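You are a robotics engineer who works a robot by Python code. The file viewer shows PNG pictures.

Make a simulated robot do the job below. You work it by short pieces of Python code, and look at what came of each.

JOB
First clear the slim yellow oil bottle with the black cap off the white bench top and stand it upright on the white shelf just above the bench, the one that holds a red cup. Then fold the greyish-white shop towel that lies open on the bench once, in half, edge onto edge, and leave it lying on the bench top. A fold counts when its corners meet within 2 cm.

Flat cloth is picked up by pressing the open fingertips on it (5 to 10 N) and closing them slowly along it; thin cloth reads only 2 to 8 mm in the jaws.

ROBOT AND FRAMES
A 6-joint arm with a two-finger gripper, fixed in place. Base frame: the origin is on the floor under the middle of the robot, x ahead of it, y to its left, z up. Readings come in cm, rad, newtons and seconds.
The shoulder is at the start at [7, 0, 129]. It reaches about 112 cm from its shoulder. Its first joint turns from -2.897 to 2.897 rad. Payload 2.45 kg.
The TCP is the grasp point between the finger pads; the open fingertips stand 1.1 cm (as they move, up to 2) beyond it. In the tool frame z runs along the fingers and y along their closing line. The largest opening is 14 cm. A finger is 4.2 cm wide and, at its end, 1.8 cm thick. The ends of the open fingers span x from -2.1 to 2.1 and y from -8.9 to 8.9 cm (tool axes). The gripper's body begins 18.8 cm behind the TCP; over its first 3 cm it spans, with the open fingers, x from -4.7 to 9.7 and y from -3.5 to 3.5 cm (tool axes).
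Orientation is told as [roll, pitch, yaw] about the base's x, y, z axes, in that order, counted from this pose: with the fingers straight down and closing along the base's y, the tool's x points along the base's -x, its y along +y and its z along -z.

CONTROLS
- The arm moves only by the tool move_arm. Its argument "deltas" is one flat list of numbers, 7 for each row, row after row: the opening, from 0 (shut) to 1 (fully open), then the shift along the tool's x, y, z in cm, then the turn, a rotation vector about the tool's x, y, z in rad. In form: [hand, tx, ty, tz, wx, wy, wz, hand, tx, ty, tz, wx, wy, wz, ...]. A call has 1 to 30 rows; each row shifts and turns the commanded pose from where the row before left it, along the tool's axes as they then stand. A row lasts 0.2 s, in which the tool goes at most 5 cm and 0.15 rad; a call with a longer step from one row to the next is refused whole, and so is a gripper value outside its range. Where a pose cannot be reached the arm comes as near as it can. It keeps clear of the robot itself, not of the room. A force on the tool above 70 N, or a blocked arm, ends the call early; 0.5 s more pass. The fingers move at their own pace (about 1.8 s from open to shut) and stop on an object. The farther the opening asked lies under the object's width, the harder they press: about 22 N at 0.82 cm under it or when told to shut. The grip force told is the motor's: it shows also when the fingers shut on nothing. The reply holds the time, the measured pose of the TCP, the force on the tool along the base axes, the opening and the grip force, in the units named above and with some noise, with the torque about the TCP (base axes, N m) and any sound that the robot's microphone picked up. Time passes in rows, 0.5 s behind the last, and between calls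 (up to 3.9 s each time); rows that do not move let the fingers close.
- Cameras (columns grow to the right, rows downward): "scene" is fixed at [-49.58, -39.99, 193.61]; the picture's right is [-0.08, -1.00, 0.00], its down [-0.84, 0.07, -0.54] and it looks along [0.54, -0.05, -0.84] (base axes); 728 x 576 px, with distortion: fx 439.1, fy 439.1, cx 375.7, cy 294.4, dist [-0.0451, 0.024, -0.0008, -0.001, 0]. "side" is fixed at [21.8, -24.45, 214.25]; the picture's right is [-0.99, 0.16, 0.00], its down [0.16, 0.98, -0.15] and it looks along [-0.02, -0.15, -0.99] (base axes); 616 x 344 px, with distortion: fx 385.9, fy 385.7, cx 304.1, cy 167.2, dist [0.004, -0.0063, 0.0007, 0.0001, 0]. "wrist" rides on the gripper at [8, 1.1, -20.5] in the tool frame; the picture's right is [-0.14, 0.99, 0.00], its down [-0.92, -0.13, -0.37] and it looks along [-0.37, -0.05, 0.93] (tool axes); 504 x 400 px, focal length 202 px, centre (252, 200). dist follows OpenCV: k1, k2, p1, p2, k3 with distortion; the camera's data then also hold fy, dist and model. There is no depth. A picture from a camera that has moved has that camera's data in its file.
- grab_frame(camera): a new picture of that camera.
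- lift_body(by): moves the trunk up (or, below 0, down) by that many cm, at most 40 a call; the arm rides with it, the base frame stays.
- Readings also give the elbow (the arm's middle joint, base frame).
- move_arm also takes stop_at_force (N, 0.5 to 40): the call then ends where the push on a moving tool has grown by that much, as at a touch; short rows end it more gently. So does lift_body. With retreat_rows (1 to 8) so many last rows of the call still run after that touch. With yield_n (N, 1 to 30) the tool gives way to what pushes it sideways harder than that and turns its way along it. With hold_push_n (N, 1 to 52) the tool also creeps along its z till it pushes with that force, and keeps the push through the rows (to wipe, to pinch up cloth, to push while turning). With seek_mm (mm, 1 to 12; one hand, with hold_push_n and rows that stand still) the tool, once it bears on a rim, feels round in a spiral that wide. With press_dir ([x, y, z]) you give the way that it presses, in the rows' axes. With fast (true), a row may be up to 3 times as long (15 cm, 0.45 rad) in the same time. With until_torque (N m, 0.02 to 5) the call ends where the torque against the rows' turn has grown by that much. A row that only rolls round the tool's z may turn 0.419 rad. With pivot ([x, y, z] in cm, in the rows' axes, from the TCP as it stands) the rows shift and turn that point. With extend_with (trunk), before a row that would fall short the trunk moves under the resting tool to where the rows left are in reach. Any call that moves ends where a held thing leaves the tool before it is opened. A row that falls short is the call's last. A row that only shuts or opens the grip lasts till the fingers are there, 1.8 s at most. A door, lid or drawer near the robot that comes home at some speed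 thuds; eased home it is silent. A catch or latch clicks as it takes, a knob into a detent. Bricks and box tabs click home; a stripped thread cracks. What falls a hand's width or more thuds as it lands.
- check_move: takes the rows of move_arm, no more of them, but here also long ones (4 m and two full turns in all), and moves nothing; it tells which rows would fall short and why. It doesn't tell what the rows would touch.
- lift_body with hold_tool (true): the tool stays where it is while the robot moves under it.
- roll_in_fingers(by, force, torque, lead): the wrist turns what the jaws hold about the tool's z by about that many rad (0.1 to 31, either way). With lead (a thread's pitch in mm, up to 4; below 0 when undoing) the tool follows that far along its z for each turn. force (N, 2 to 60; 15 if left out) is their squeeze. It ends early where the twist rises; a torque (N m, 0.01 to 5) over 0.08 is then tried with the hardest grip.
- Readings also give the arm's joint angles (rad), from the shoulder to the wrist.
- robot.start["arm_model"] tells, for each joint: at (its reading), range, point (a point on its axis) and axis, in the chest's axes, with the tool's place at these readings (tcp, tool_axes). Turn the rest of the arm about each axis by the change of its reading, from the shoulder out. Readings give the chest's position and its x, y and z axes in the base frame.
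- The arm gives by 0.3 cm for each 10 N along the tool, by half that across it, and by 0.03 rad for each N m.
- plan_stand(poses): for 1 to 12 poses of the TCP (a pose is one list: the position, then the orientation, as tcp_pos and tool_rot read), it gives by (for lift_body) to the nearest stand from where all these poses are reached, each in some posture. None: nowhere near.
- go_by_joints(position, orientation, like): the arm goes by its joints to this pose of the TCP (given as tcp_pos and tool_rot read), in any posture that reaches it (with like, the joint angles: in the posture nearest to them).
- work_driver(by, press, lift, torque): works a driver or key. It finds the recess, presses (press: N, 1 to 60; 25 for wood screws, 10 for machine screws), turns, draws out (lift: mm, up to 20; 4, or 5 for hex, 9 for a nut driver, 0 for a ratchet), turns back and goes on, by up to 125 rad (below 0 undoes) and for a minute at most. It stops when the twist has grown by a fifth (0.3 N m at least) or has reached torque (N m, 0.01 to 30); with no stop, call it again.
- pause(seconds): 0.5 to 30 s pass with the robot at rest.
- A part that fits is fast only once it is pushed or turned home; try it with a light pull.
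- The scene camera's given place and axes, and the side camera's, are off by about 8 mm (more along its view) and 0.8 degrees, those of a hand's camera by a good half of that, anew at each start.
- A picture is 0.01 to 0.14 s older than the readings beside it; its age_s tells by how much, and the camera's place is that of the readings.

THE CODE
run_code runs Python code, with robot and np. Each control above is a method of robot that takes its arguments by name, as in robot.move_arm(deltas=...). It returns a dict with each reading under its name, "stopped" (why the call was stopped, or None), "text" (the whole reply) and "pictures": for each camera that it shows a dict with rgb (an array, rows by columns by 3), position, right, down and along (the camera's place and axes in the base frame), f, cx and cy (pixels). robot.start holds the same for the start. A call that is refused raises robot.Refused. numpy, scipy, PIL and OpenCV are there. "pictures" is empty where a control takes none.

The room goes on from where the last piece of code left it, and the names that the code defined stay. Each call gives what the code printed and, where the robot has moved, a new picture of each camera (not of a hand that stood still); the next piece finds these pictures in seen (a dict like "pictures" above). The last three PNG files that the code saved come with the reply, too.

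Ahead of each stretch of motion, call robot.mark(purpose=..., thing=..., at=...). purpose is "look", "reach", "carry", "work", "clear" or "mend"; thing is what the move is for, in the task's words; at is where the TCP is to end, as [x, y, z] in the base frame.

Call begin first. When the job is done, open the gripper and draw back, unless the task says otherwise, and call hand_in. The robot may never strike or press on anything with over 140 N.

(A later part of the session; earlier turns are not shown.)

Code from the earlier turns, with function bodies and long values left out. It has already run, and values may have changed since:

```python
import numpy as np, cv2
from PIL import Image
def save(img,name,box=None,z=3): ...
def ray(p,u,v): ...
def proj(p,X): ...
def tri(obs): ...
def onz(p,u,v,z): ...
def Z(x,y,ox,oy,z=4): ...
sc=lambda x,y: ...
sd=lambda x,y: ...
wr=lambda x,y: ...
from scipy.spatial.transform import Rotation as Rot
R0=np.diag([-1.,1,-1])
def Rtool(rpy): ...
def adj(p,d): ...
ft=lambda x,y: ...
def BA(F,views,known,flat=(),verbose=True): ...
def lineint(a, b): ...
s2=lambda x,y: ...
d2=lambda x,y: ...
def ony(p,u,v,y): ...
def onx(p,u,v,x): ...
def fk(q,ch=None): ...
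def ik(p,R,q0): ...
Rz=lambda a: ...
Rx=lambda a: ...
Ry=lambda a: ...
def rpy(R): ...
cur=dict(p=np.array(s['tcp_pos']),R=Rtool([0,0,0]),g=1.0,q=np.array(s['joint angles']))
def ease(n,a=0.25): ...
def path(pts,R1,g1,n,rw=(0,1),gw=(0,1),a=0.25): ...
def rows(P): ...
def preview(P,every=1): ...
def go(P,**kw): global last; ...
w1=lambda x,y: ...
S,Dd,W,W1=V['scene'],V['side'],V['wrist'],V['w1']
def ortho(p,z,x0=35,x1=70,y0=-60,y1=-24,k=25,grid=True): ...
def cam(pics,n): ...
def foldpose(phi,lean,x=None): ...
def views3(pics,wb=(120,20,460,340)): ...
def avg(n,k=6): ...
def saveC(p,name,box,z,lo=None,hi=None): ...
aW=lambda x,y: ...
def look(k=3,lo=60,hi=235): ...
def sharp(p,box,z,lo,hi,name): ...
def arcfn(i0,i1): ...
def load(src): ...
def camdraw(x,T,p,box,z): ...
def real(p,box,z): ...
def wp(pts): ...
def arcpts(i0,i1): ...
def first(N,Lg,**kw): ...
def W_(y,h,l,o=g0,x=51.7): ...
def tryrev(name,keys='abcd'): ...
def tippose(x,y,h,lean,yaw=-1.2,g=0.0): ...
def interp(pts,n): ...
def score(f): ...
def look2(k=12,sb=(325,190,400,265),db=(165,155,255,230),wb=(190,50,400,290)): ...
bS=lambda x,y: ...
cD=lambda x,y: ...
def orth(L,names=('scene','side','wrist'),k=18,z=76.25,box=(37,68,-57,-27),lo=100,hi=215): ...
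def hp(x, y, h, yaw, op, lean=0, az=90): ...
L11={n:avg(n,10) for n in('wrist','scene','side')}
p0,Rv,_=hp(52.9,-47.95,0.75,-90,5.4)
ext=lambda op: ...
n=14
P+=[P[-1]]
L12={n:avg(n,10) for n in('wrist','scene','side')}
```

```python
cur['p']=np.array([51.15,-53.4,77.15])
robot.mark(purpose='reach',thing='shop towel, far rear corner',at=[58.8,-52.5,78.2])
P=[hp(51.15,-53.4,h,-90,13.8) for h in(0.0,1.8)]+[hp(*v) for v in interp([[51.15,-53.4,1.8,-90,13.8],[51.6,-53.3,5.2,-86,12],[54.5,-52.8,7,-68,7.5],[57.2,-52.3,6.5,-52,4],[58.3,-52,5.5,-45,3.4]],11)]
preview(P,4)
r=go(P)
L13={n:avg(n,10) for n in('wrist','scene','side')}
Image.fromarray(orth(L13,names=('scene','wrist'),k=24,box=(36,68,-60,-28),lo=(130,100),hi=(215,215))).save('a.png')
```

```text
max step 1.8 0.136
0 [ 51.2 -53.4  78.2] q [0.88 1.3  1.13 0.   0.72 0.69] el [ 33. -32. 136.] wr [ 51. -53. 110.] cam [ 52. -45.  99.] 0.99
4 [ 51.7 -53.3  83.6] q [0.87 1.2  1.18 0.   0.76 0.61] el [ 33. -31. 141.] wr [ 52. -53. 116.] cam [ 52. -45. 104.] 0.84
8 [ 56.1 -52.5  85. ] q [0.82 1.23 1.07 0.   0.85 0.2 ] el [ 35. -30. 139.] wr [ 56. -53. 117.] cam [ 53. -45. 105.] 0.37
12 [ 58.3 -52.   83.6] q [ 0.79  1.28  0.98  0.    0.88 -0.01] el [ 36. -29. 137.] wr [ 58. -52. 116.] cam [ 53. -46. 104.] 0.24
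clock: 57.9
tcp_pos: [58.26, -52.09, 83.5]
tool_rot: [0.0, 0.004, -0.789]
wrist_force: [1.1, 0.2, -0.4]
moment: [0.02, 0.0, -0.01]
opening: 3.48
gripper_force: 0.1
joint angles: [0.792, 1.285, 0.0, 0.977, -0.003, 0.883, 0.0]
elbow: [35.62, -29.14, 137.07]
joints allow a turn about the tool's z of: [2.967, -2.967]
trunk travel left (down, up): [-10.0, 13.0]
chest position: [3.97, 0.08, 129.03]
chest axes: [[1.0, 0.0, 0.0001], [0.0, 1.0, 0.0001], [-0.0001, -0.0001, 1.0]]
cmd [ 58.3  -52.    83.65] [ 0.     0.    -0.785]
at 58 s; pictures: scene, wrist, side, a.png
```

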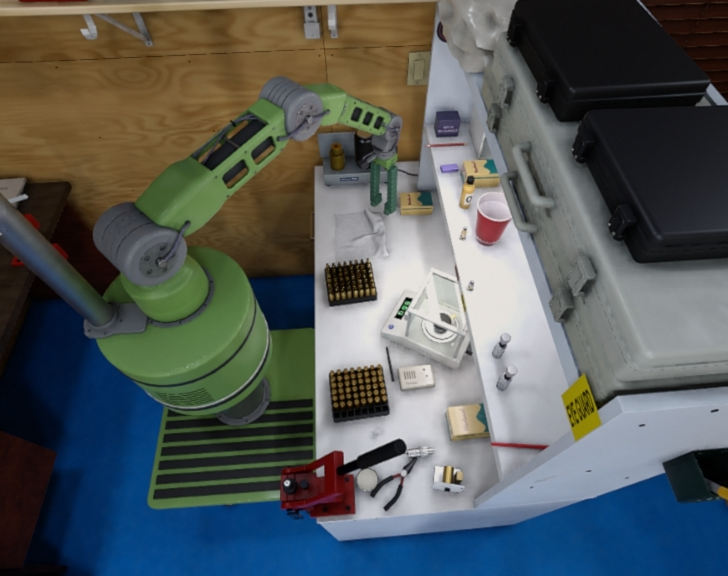

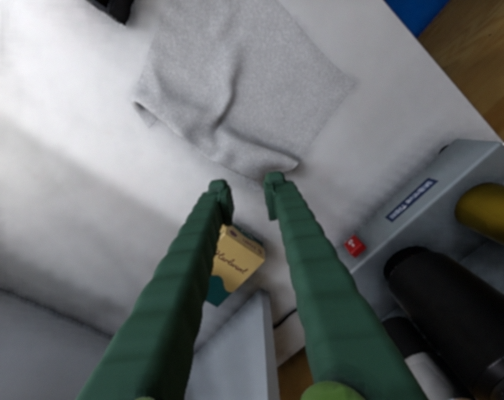

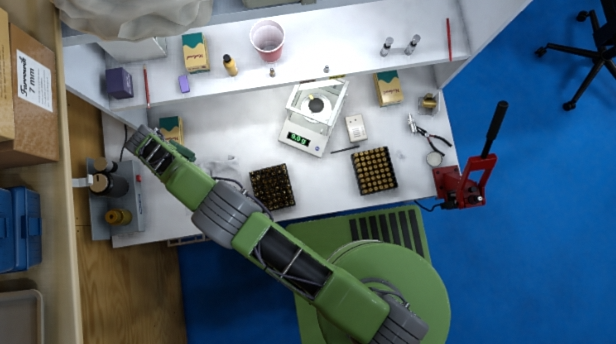

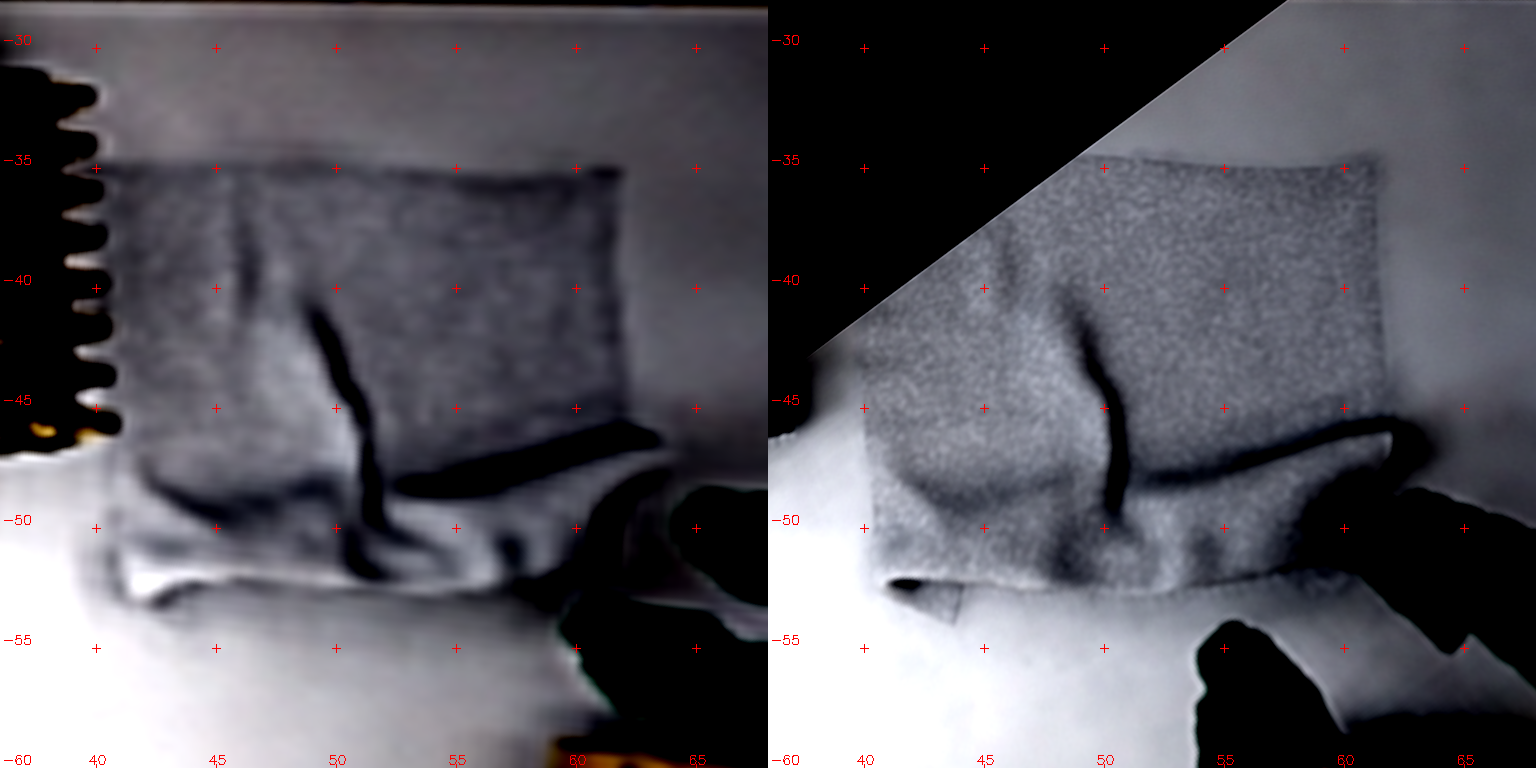

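```python
L13={n:avg(n,16) for n in('wrist','scene','side')}
saveC(L13['wrist'],'a.png',(120,80,330,200),7,60,215)
saveC(L13['scene'],'b.png',(345,200,405,268),14,90,225)
saveC(L13['side'],'c.png',(195,145,255,195),14,90,235)
```

```text
at 58 s; pictures: a.png, b.png, c.png
```

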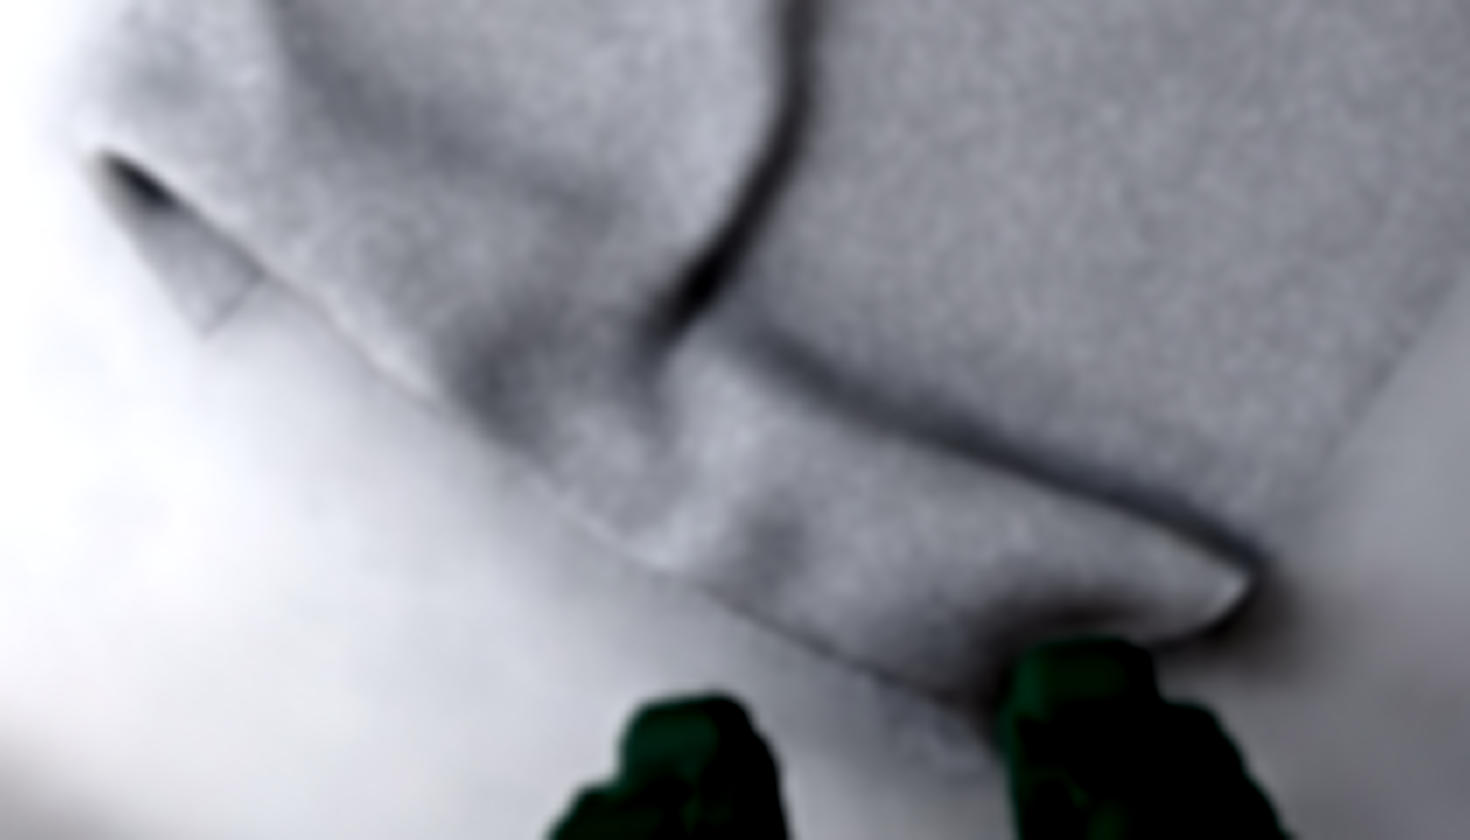

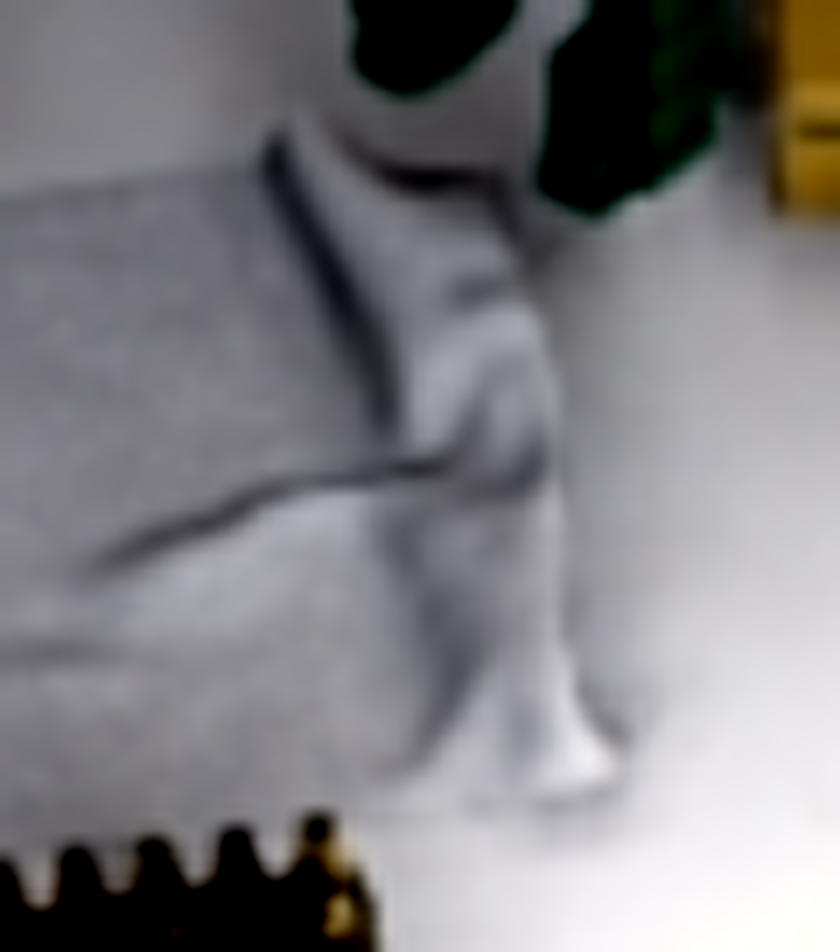

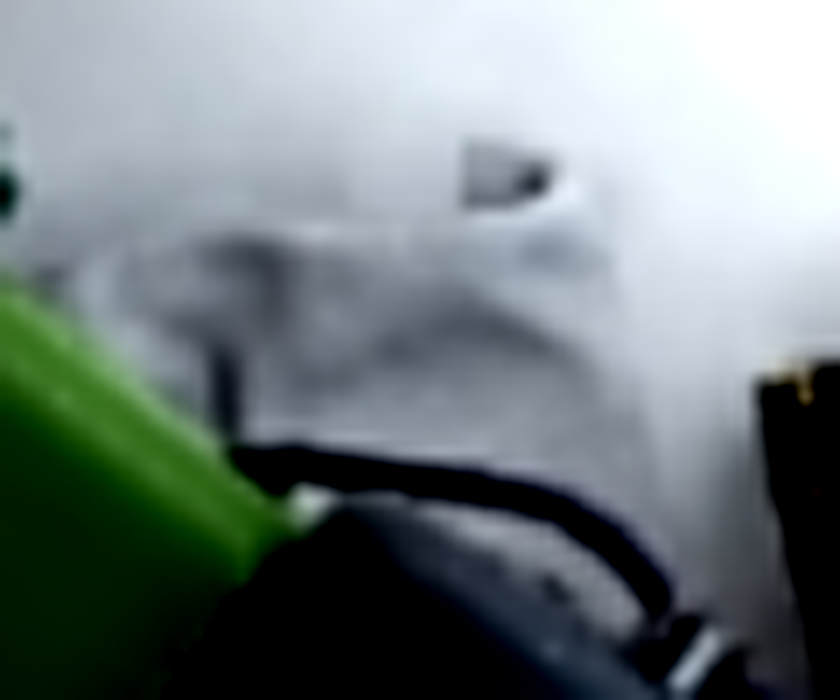

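```python
W13=cam(L13,'wrist');wz=lambda x,y:Z(x,y,120,80,7);dz=lambda x,y:Z(x,y,195,145,14);sz=lambda x,y:Z(x,y,345,200,14)
print('tip',onz(W13,*wz(205,337),76.3),onz(Dd,*dz(466,140),76.3))
print('tip/hem',onz(W13,*wz(262,272),76.3),onz(Dd,*dz(464,208),76.3))
print('curl',tri([(W13,*wz(100,150)),(Dd,*dz(560,172)),(S,*sz(622,750))]))
print('hem mid',tri([(W13,*wz(660,570)),(S,*sz(545,350))]),onz(S,*sz(560,600),77))
print('far tip',onz(W13,*wz(960,778),76.3),onz(S,*sz(560,245),76.3))
print('far ridge',tri([(W13,*wz(1255,570)),(S,*sz(290,115))]))
Image.fromarray(np.hstack([orth(L13,names=('wrist','scene'),k=50,box=(52,66,-58,-44),lo=(80,90),hi=(170,170))])).save('a.png')
```

```text
tip [ 43.80635394 -53.98134675  76.3       ] [ 44.03303659 -54.28821682  76.3       ]
tip/hem [ 44.13780084 -52.36672279  76.3       ] [ 44.33122624 -52.52551208  76.3       ]
curl (array([ 41.47723627, -52.65783808,  77.20514292]), [array([-1.6,  5.1]), array([0.5, 0.5]), array([-1.2,  0.1])])
hem mid (array([ 52.8708777 , -52.11528086,  78.8033824 ]), [array([-0.6,  1.2]), array([-0.5,  0.2])]) [ 46.41020657 -52.05519062  77.        ]
far tip [ 59.95775557 -52.53833133  76.3       ] [ 58.70078489 -53.26867677  76.3       ]
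far ridge (array([ 61.0825801 , -46.11757978,  79.16560498]), [array([-2.4,  2.6]), array([-1.1,  0. ])])
at 58 s; pictures: a.png
```

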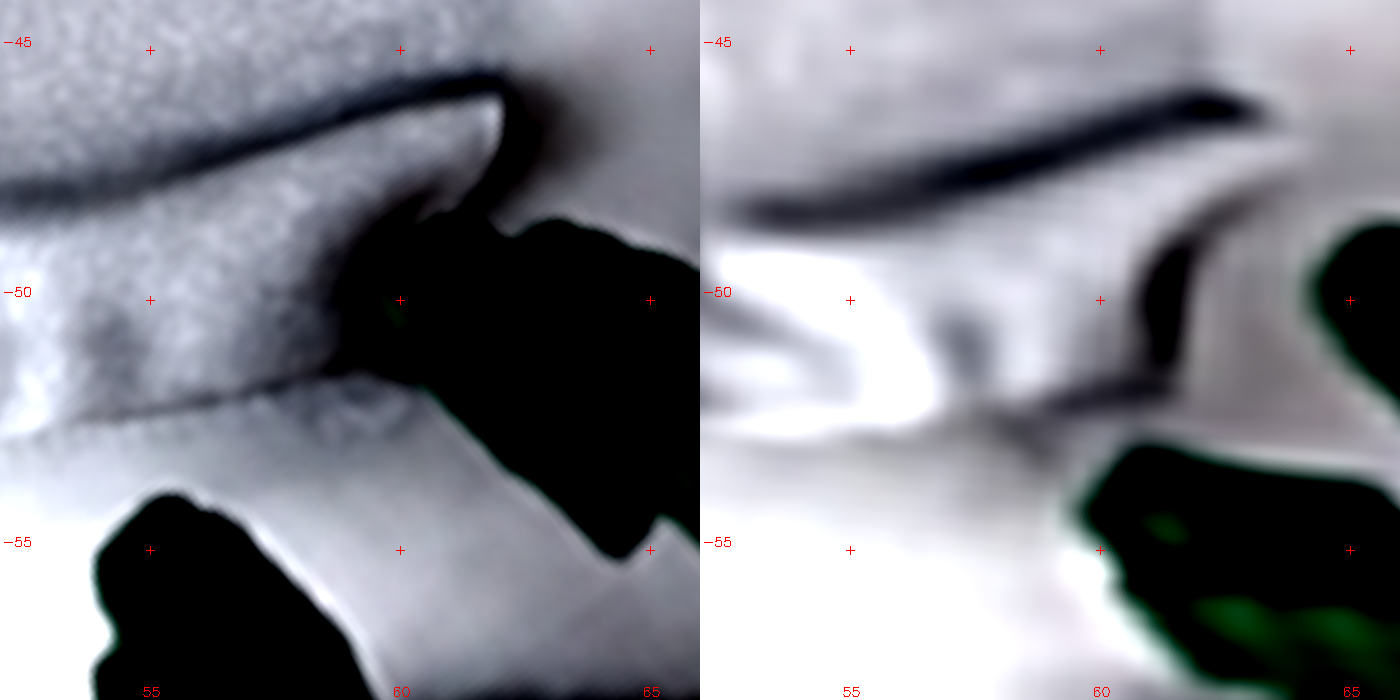

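```python
op=1.5
tip0=np.array([44.0,-54.2]);tcp0=np.array([42.7,-53.5-(op/2+.9)]);tip1=np.array([37.8,-56.2])
robot.mark(purpose='mend',thing='shop towel, near rear corner',at=[37,-55.5,78.1])
P=[hp(*v) for v in interp([[58.3,-52,5.5,-45,3.4],[54,-54,6,-33,2.8],[47,-56,4.8,-12,1.8],[43.2,-56.5,2.4,0,op],[42.7,-56,1.0,0,op],[*tcp0,0.65,0,op]],12)]
preview(P,6);r=go(P)
P=[hp(*tcp0,0.65,0,op)]*5
for u in ease(14,.2):
    a=-65*u;t=tip0+(tip1-tip0)*u+Rz(a)[:2,:2]@(tcp0-tip0)
    P.append(hp(*t,0.65,a,op))
preview(P,9)
r=go(P,hold_push_n=6)
L14={n:avg(n,10) for n in('wrist','scene','side')}
Image.fromarray(orth(L14,names=('scene','side','wrist'),k=17,box=(32,66,-61,-29),lo=(120,110,100),hi=(225,235,225))).save('a.png')
```

```text
max step 3.42 0.169
0 [ 56.8 -52.8  84. ] q [ 0.82  1.26  1.01  0.    0.87 -0.1 ] el [ 35. -30. 138.] wr [ 57. -53. 116.] cam [ 51. -47. 105.] 0.23
6 [ 43.3 -56.5  80.7] q [ 1.    1.2   1.27  0.    0.67 -1.  ] el [ 29. -34. 140.] wr [ 43. -56. 113.] cam [ 35. -55. 101.] 0.11
11 [ 42.7 -55.2  78.8] q [ 1.    1.21  1.31  0.    0.61 -1.  ] el [ 29. -34. 140.] wr [ 43. -55. 111.] cam [ 35. -54.  99.] 0.11
Traceback (most recent call last):
  File "code56", line 6, in <module>
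    preview(P,6);r=go(P)
                   ~~^^^
  File "code6", line 52, in go
    r=robot.move_arm(deltas=rows(P),**kw);last=r
Refused: row 4 steps farther than a row can; nothing moved
at 58 s; pictures: scene, wrist, side
```

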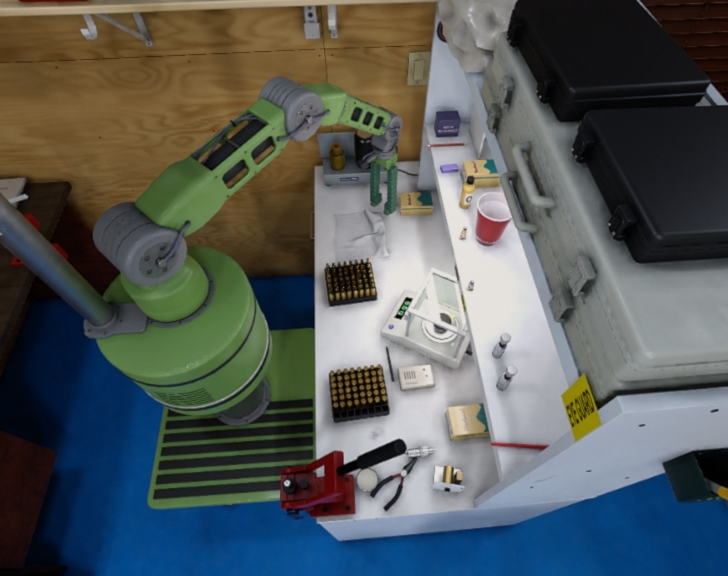

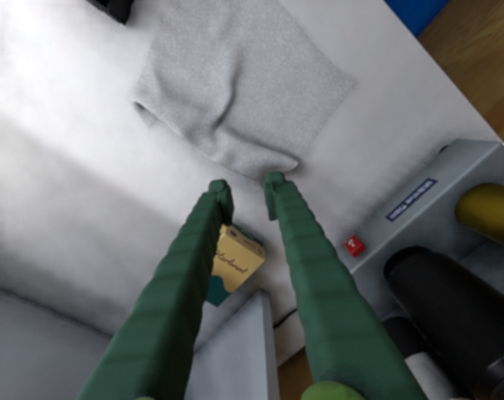

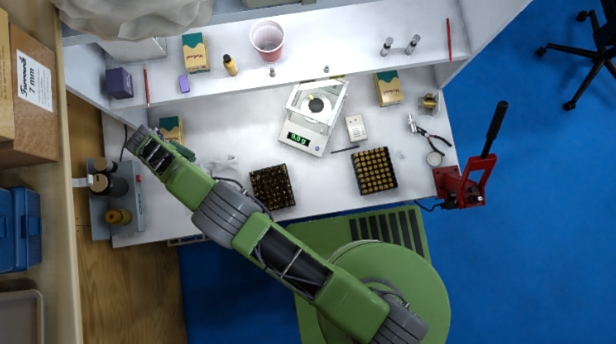

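```python
robot.mark(purpose='mend',thing='shop towel, near rear corner',at=[37,-55.5,78.1])
P=[hp(*v) for v in interp([[58.3,-52,5.5,-45,3.4],[54,-54,6,-32,2.8],[47,-56,4.8,-14,1.8],[43.2,-56.5,2.4,-1,op],[42.7,-56,1.0,0,op],[*tcp0,0.65,0,op]],14)]
preview(P,20);r=go(P)
L14={n:avg(n,6) for n in('wrist','scene')}
saveC(L14['wrist'],'a.png',(200,130,340,250),7,40,235)
```

```text
max step 2.88 0.119
0 [ 57.  -52.7  84. ] q [ 0.81  1.26  1.01  0.    0.87 -0.1 ] el [ 35. -30. 138.] wr [ 57. -53. 116.] cam [ 52. -47. 104.] 0.23
13 [ 42.7 -55.2  78.8] q [ 1.    1.21  1.31  0.    0.61 -1.  ] el [ 29. -34. 140.] wr [ 43. -55. 111.] cam [ 35. -54.  99.] 0.11
clock: 61.1
tcp_pos: [42.48, -55.28, 78.81]
tool_rot: [0.002, 0.0, 0.002]
wrist_force: [0.0, -0.1, 0.0]
moment: [0.0, 0.01, 0.01]
opening: 1.46
gripper_force: 0.1
joint angles: [0.998, 1.213, 0.0, 1.314, 0.003, 0.613, -1.004]
elbow: [29.09, -33.72, 139.73]
joints allow a turn about the tool's z of: [4.014, -1.92]
trunk travel left (down, up): [-10.0, 13.0]
chest position: [3.98, 0.08, 129.03]
chest axes: [[1.0, 0.0, 0.0], [0.0, 1.0, 0.0], [0.0, 0.0, 1.0]]
cmd [ 42.7  -55.15  78.8 ] [0. 0. 0.]
at 61 s; pictures: scene, wrist, side, a.png
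```

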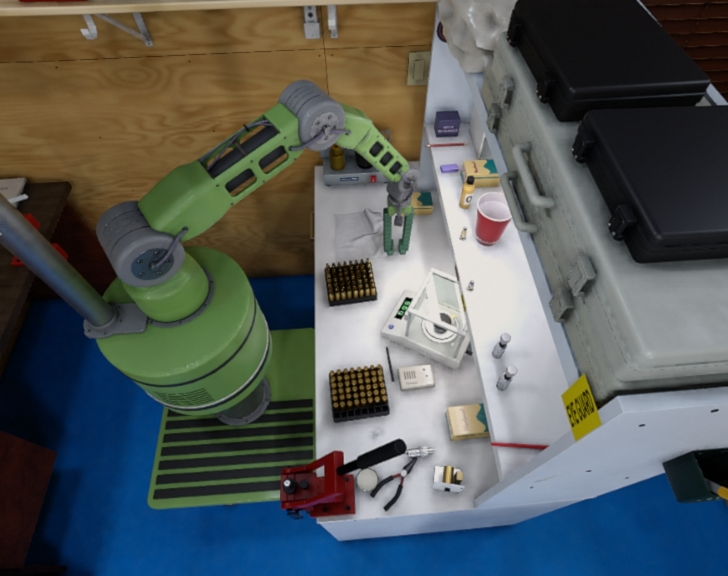

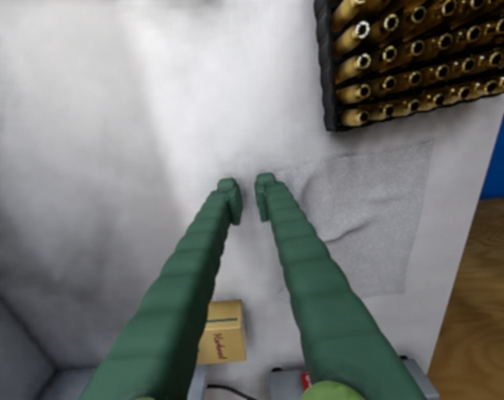

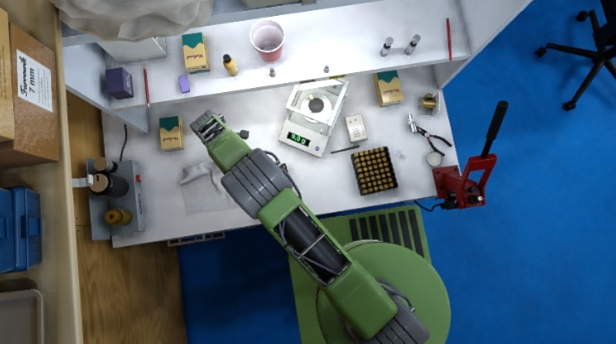

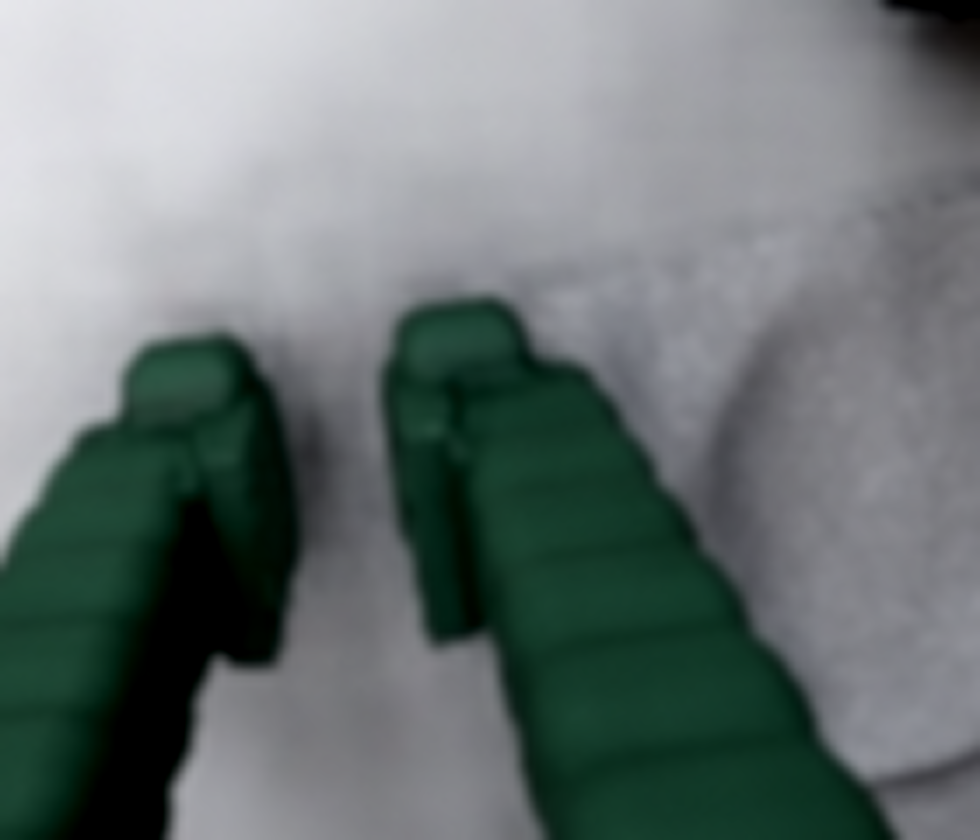

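```python
P=[hp(*tcp0,0.65,0,op)]*5
for u in ease(14,.2):
    a=-65*u;t=tip0+(tip1-tip0)*u+Rz(a)[:2,:2]@(tcp0-tip0)
    P.append(hp(*t,0.65,a,op))
preview(P,30)
robot.mark(purpose='mend',thing='shop towel, near rear corner',at=[float(t[0]),float(t[1]),78.1])
r=go(P,hold_push_n=6)
L14={n:avg(n,10) for n in('wrist','scene','side')}
Image.fromarray(orth(L14,names=('scene','side','wrist'),k=17,box=(32,66,-61,-29),lo=(120,110,100),hi=(225,235,225))).save('a.png')
```

```text
max step 0.59 0.097
0 [ 42.7 -55.2  78.8] q [ 1.    1.21  1.31  0.    0.61 -1.  ] el [ 29. -34. 140.] wr [ 43. -55. 111.] cam [ 35. -54.  99.] 0.11
18 [ 36.4 -55.4  78.8] q [1.08 1.16 1.44 0.   0.54 0.05] el [ 26. -35. 142.] wr [ 36. -55. 111.] cam [ 34. -48.  99.] 0.11
clock: 65.4
tcp_pos: [36.28, -55.69, 78.16]
tool_rot: [0.004, -0.003, -1.133]
wrist_force: [1.4, 1.6, 7.0]
moment: [0.08, -0.12, 0.05]
opening: 1.5
gripper_force: 1.6
joint angles: [1.086, 1.18, 0.0, 1.431, 0.005, 0.531, 0.042]
elbow: [25.79, -35.38, 140.8]
joints allow a turn about the tool's z of: [2.967, -2.967]
trunk travel left (down, up): [-10.0, 13.0]
chest position: [3.97, 0.12, 129.03]
chest axes: [[1.0, 0.0, 0.0001], [0.0, 1.0, -0.0003], [-0.0001, 0.0003, 1.0]]
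cmd [ 36.28 -55.69  78.16] [ 0.     0.    -1.134]
at 65 s; pictures: scene, wrist, side, a.png
```

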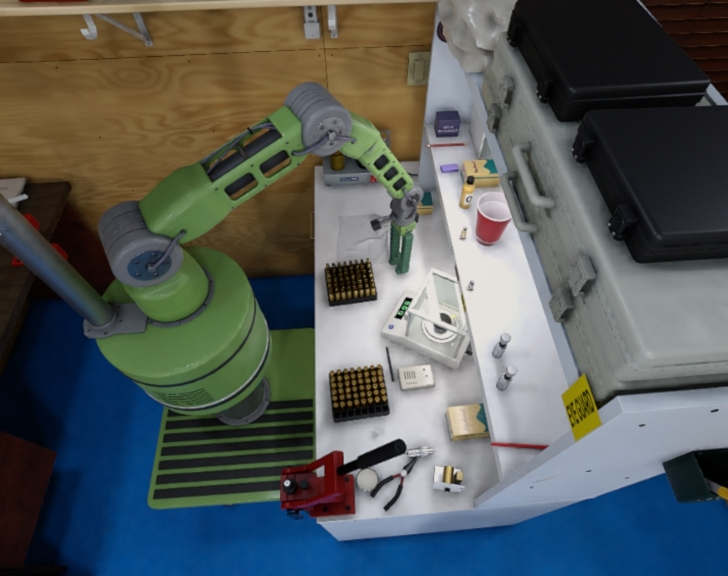

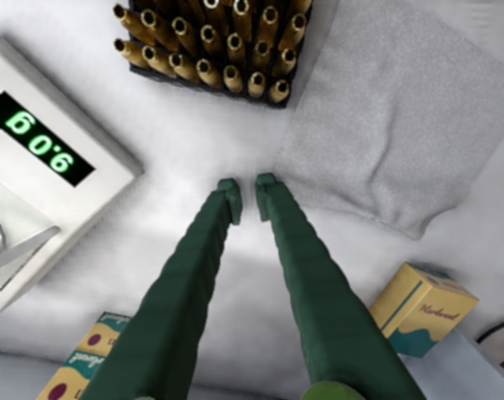

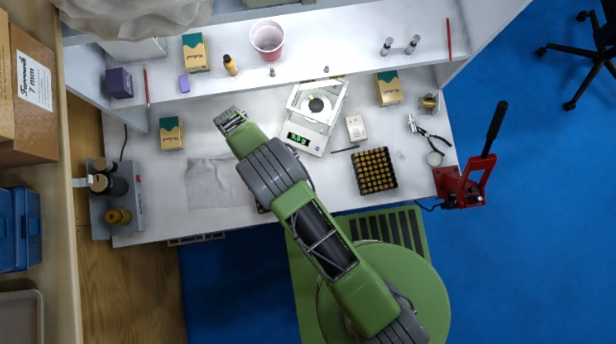

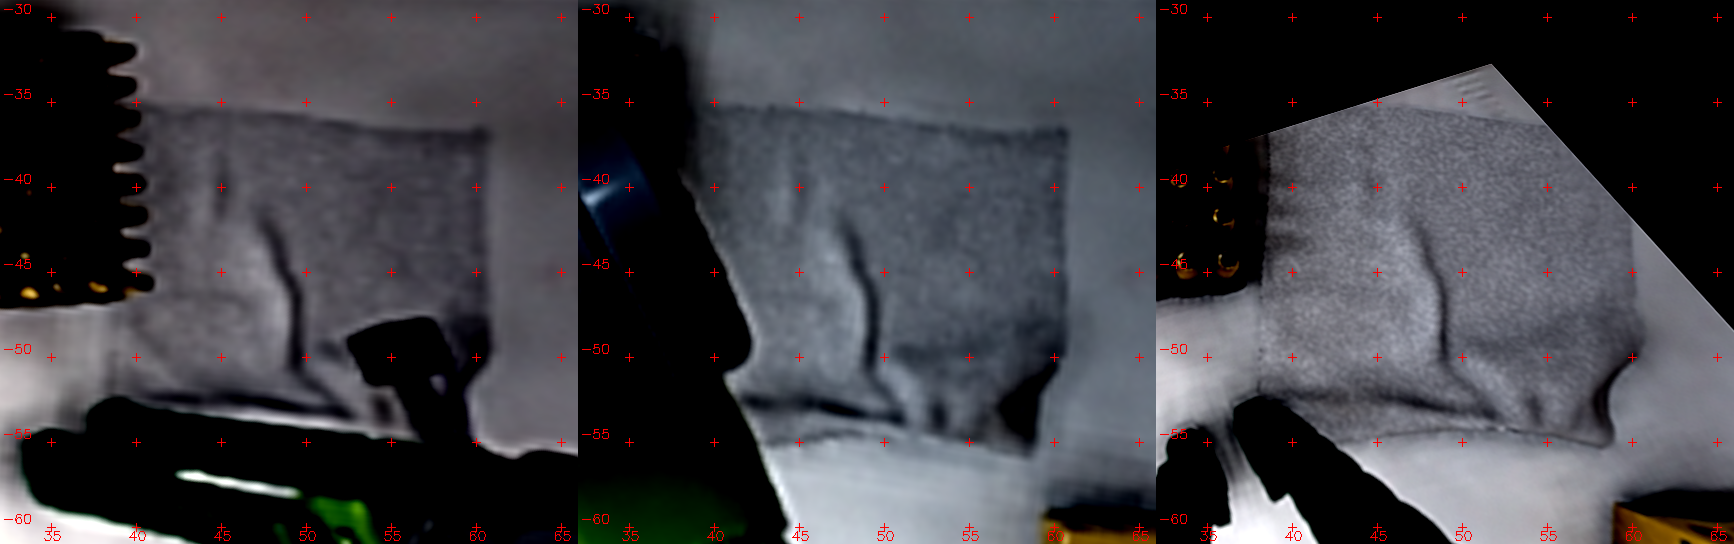

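```python
L14={n:avg(n,16) for n in('wrist','scene','side')}
saveC(L14['wrist'],'a.png',(280,140,480,260),6,80,205)
saveC(L14['side'],'c.png',(178,148,248,215),13,100,225)
```

```text
at 65 s; pictures: a.png, c.png
```

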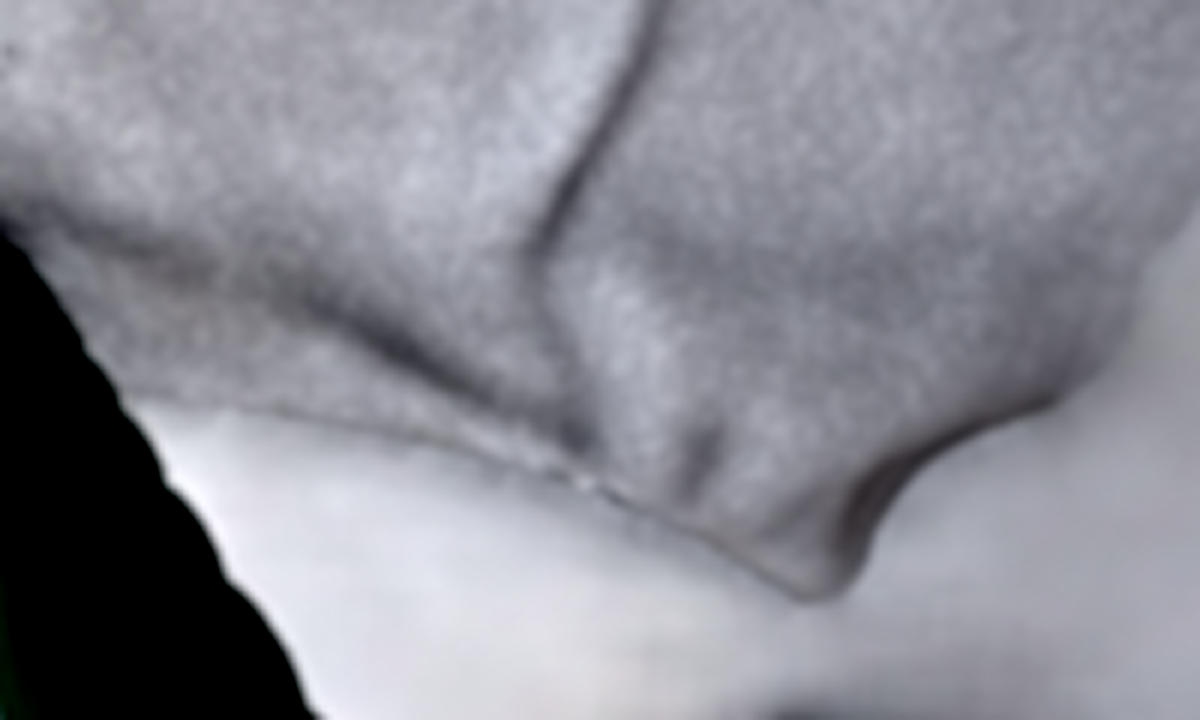

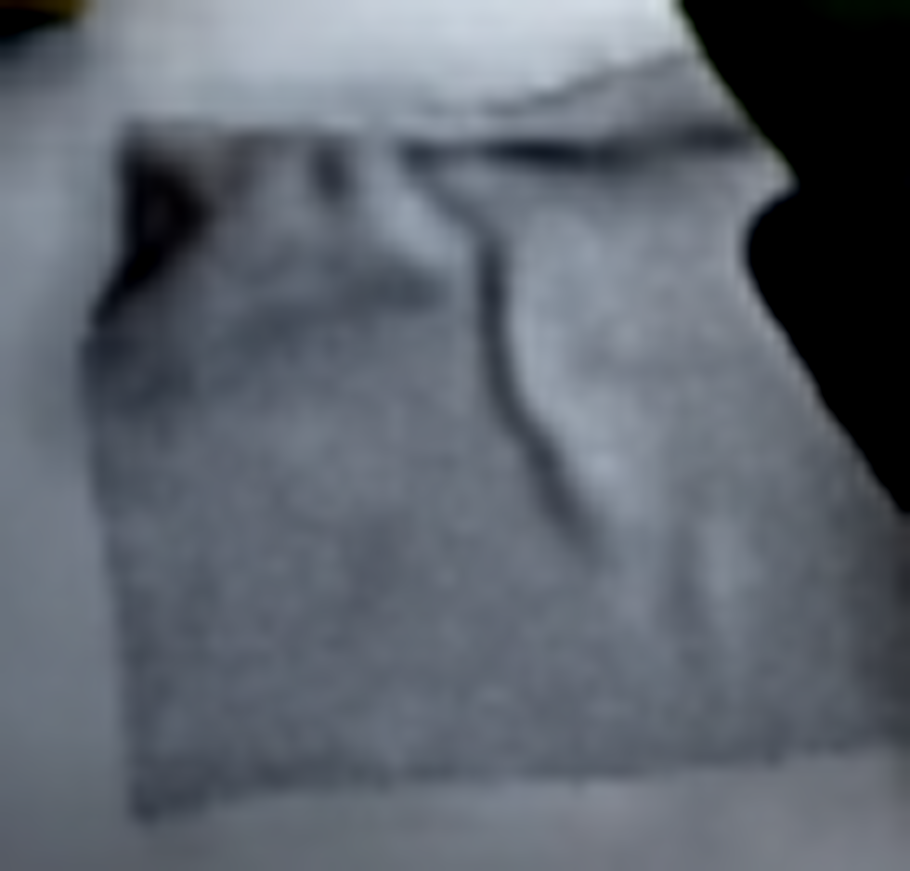

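```python
cur['p']=np.array([36.4,-55.5,78.0])
robot.mark(purpose='reach',thing='shop towel, near rear corner',at=[39.85,-54,78.1])
P=[hp(36.4,-55.5,0.8,-65,1.5)]+[hp(*v) for v in interp([[36.4,-55.5,0.8,-65,1.5],[36.9,-55.3,3.2,-46,1.9],[38,-54.8,4.2,-10,2.5],[39.2,-54.3,3.9,26,3.0],[39.85,-54,3.0,48,3.3]],18)]
preview(P,30);r=go(P)
L15={n:avg(n,10) for n in('wrist','scene','side')}
Image.fromarray(orth(L15,names=('side','wrist'),k=24,box=(32,66,-61,-29),lo=(110,100),hi=(235,225))).save('a.png')
```

```text
max step 0.95 0.153
0 [ 36.4 -55.5  79. ] q [1.08 1.16 1.44 0.   0.54 0.05] el [ 26. -35. 142.] wr [ 36. -56. 111.] cam [ 34. -48.  99.] 0.11
18 [ 39.8 -54.   81.2] q [ 1.02  1.12  1.45  0.    0.57 -1.86] el [ 27. -33. 143.] wr [ 40. -54. 113.] cam [ 34. -59. 102.] 0.24
Traceback (most recent call last):
  File "code60", line 5, in <module>
    preview(P,30);r=go(P)
                    ~~^^^
  File "code6", line 52, in go
    r=robot.move_arm(deltas=rows(P),**kw);last=r
Refused: row 9 steps farther than a row can; nothing moved
at 65 s; pictures: scene, wrist, side
```

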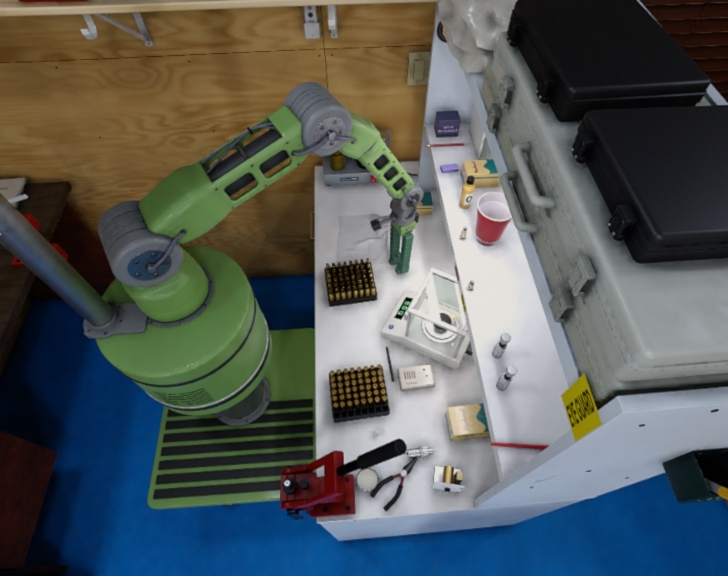

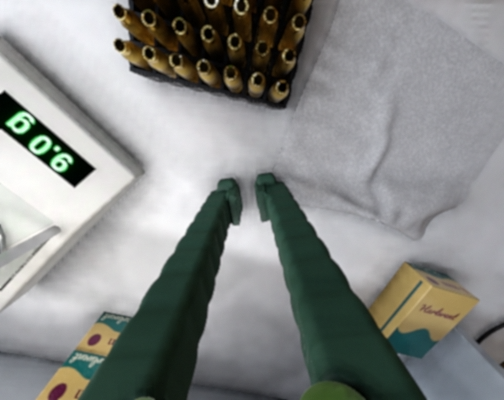

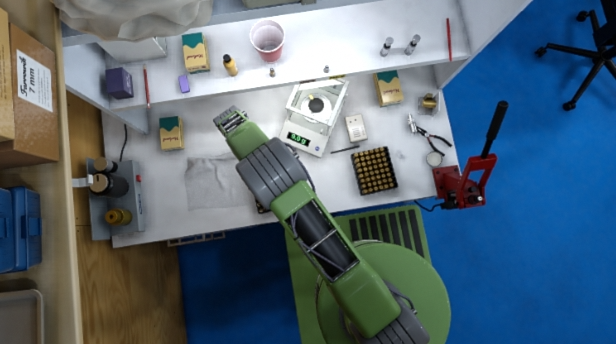

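```python
P=[hp(36.4,-55.5,0.8,-65,1.5)]+[hp(*v) for v in interp([[36.4,-55.5,0.8,-65,1.5],[36.9,-55.3,3.2,-42,1.9],[38,-54.8,4.2,-9,2.5],[39.2,-54.3,3.9,24,3.0],[39.85,-54,3.0,48,3.3]],18)]
preview(P,30);r=go(P)
L15={n:avg(n,10) for n in('wrist','scene','side')}
Image.fromarray(orth(L15,names=('side','wrist'),k=24,box=(32,66,-61,-29),lo=(110,100),hi=(235,225))).save('a.png')
```

```text
max step 0.95 0.135
0 [ 36.4 -55.5  79. ] q [1.08 1.16 1.44 0.   0.54 0.05] el [ 26. -35. 142.] wr [ 36. -56. 111.] cam [ 34. -48.  99.] 0.11
18 [ 39.8 -54.   81.2] q [ 1.02  1.12  1.45  0.    0.57 -1.86] el [ 27. -33. 143.] wr [ 40. -54. 113.] cam [ 34. -59. 102.] 0.24
clock: 70.4
tcp_pos: [39.74, -53.91, 80.88]
tool_rot: [0.004, 0.001, 0.841]
wrist_force: [0.0, -0.2, -0.7]
moment: [0.03, -0.01, 0.02]
opening: 3.3
gripper_force: 0.1
joint angles: [1.025, 1.127, 0.0, 1.449, -0.005, 0.569, -1.859]
elbow: [27.67, -33.71, 143.33]
joints allow a turn about the tool's z of: [4.887, -1.047]
trunk travel left (down, up): [-10.0, 13.0]
chest position: [4.0, 0.09, 129.03]
chest axes: [[1.0, 0.0, -0.0002], [0.0, 1.0, 0.0], [0.0002, 0.0, 1.0]]
cmd [ 39.85 -54.    81.15] [0.    0.    0.838]
at 70 s; pictures: scene, wrist, side, a.png
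```

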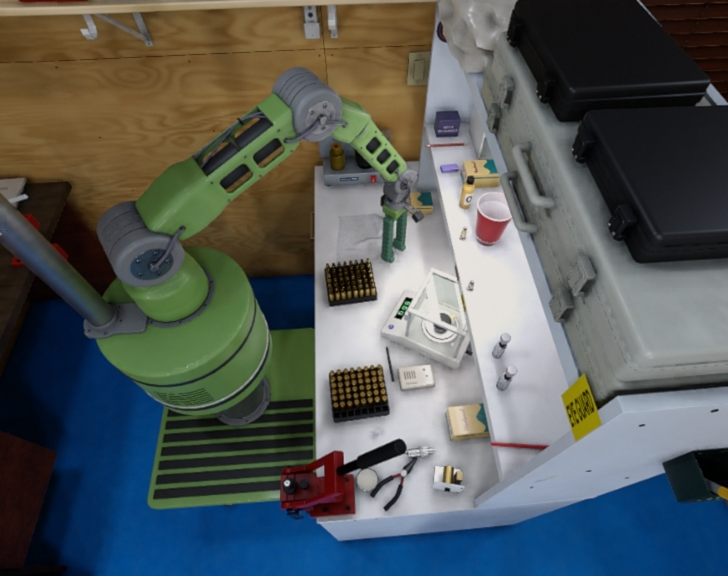

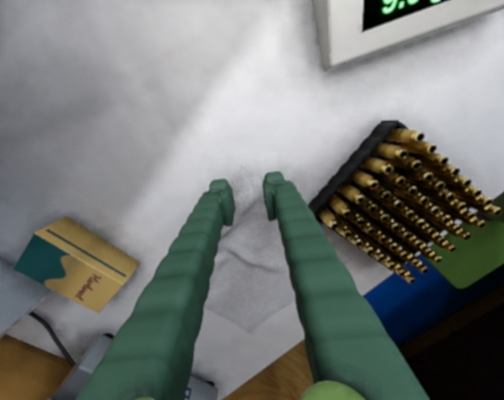

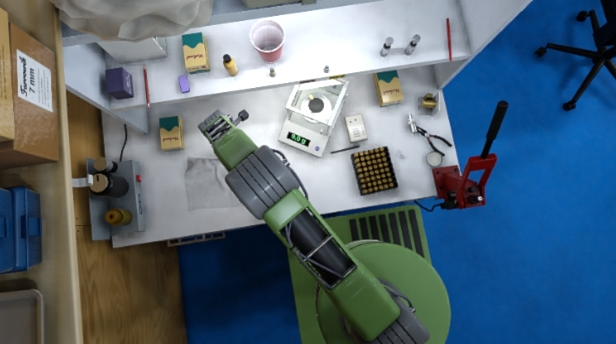

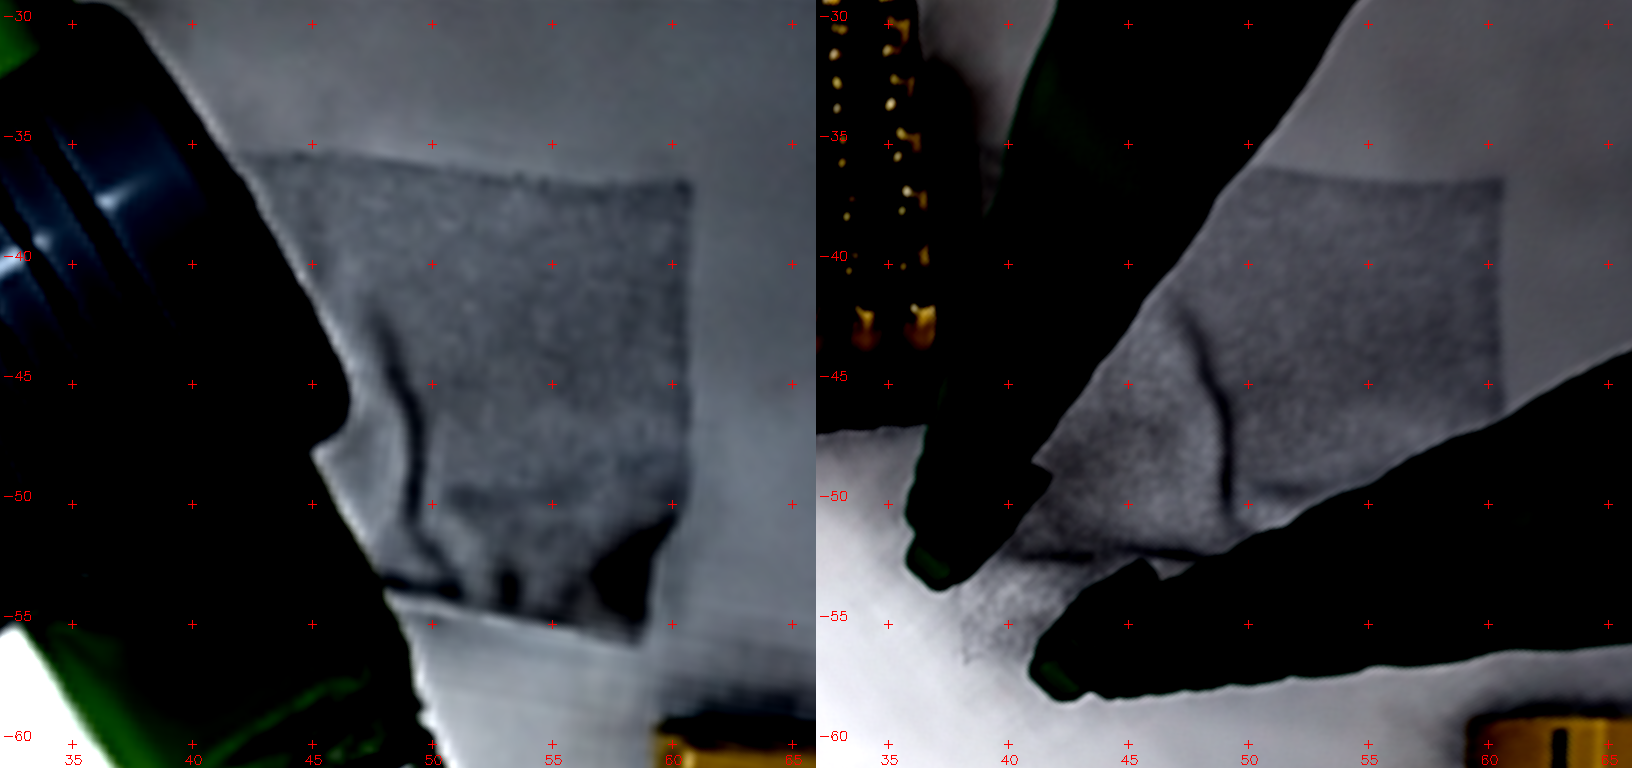

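```python
L15={n:avg(n,16) for n in('wrist','scene')}
im=orth(L15,names=('wrist',),k=70,box=(34,47,-60,-49),lo=135,hi=215)
Image.fromarray(im).save('a.png')
W15=cam(L15,'wrist');c_=np.array(r['tcp_pos'])
print([onz(W15,u,v,76.15+3.0).round(2) for u,v in[(221,183),(274,175)]],c_)
```

```text
[array([ 40.69, -57.36,  79.15]), array([ 36.17, -53.43,  79.15])] [ 39.74 -53.91  80.88]
at 70 s; pictures: a.png
```

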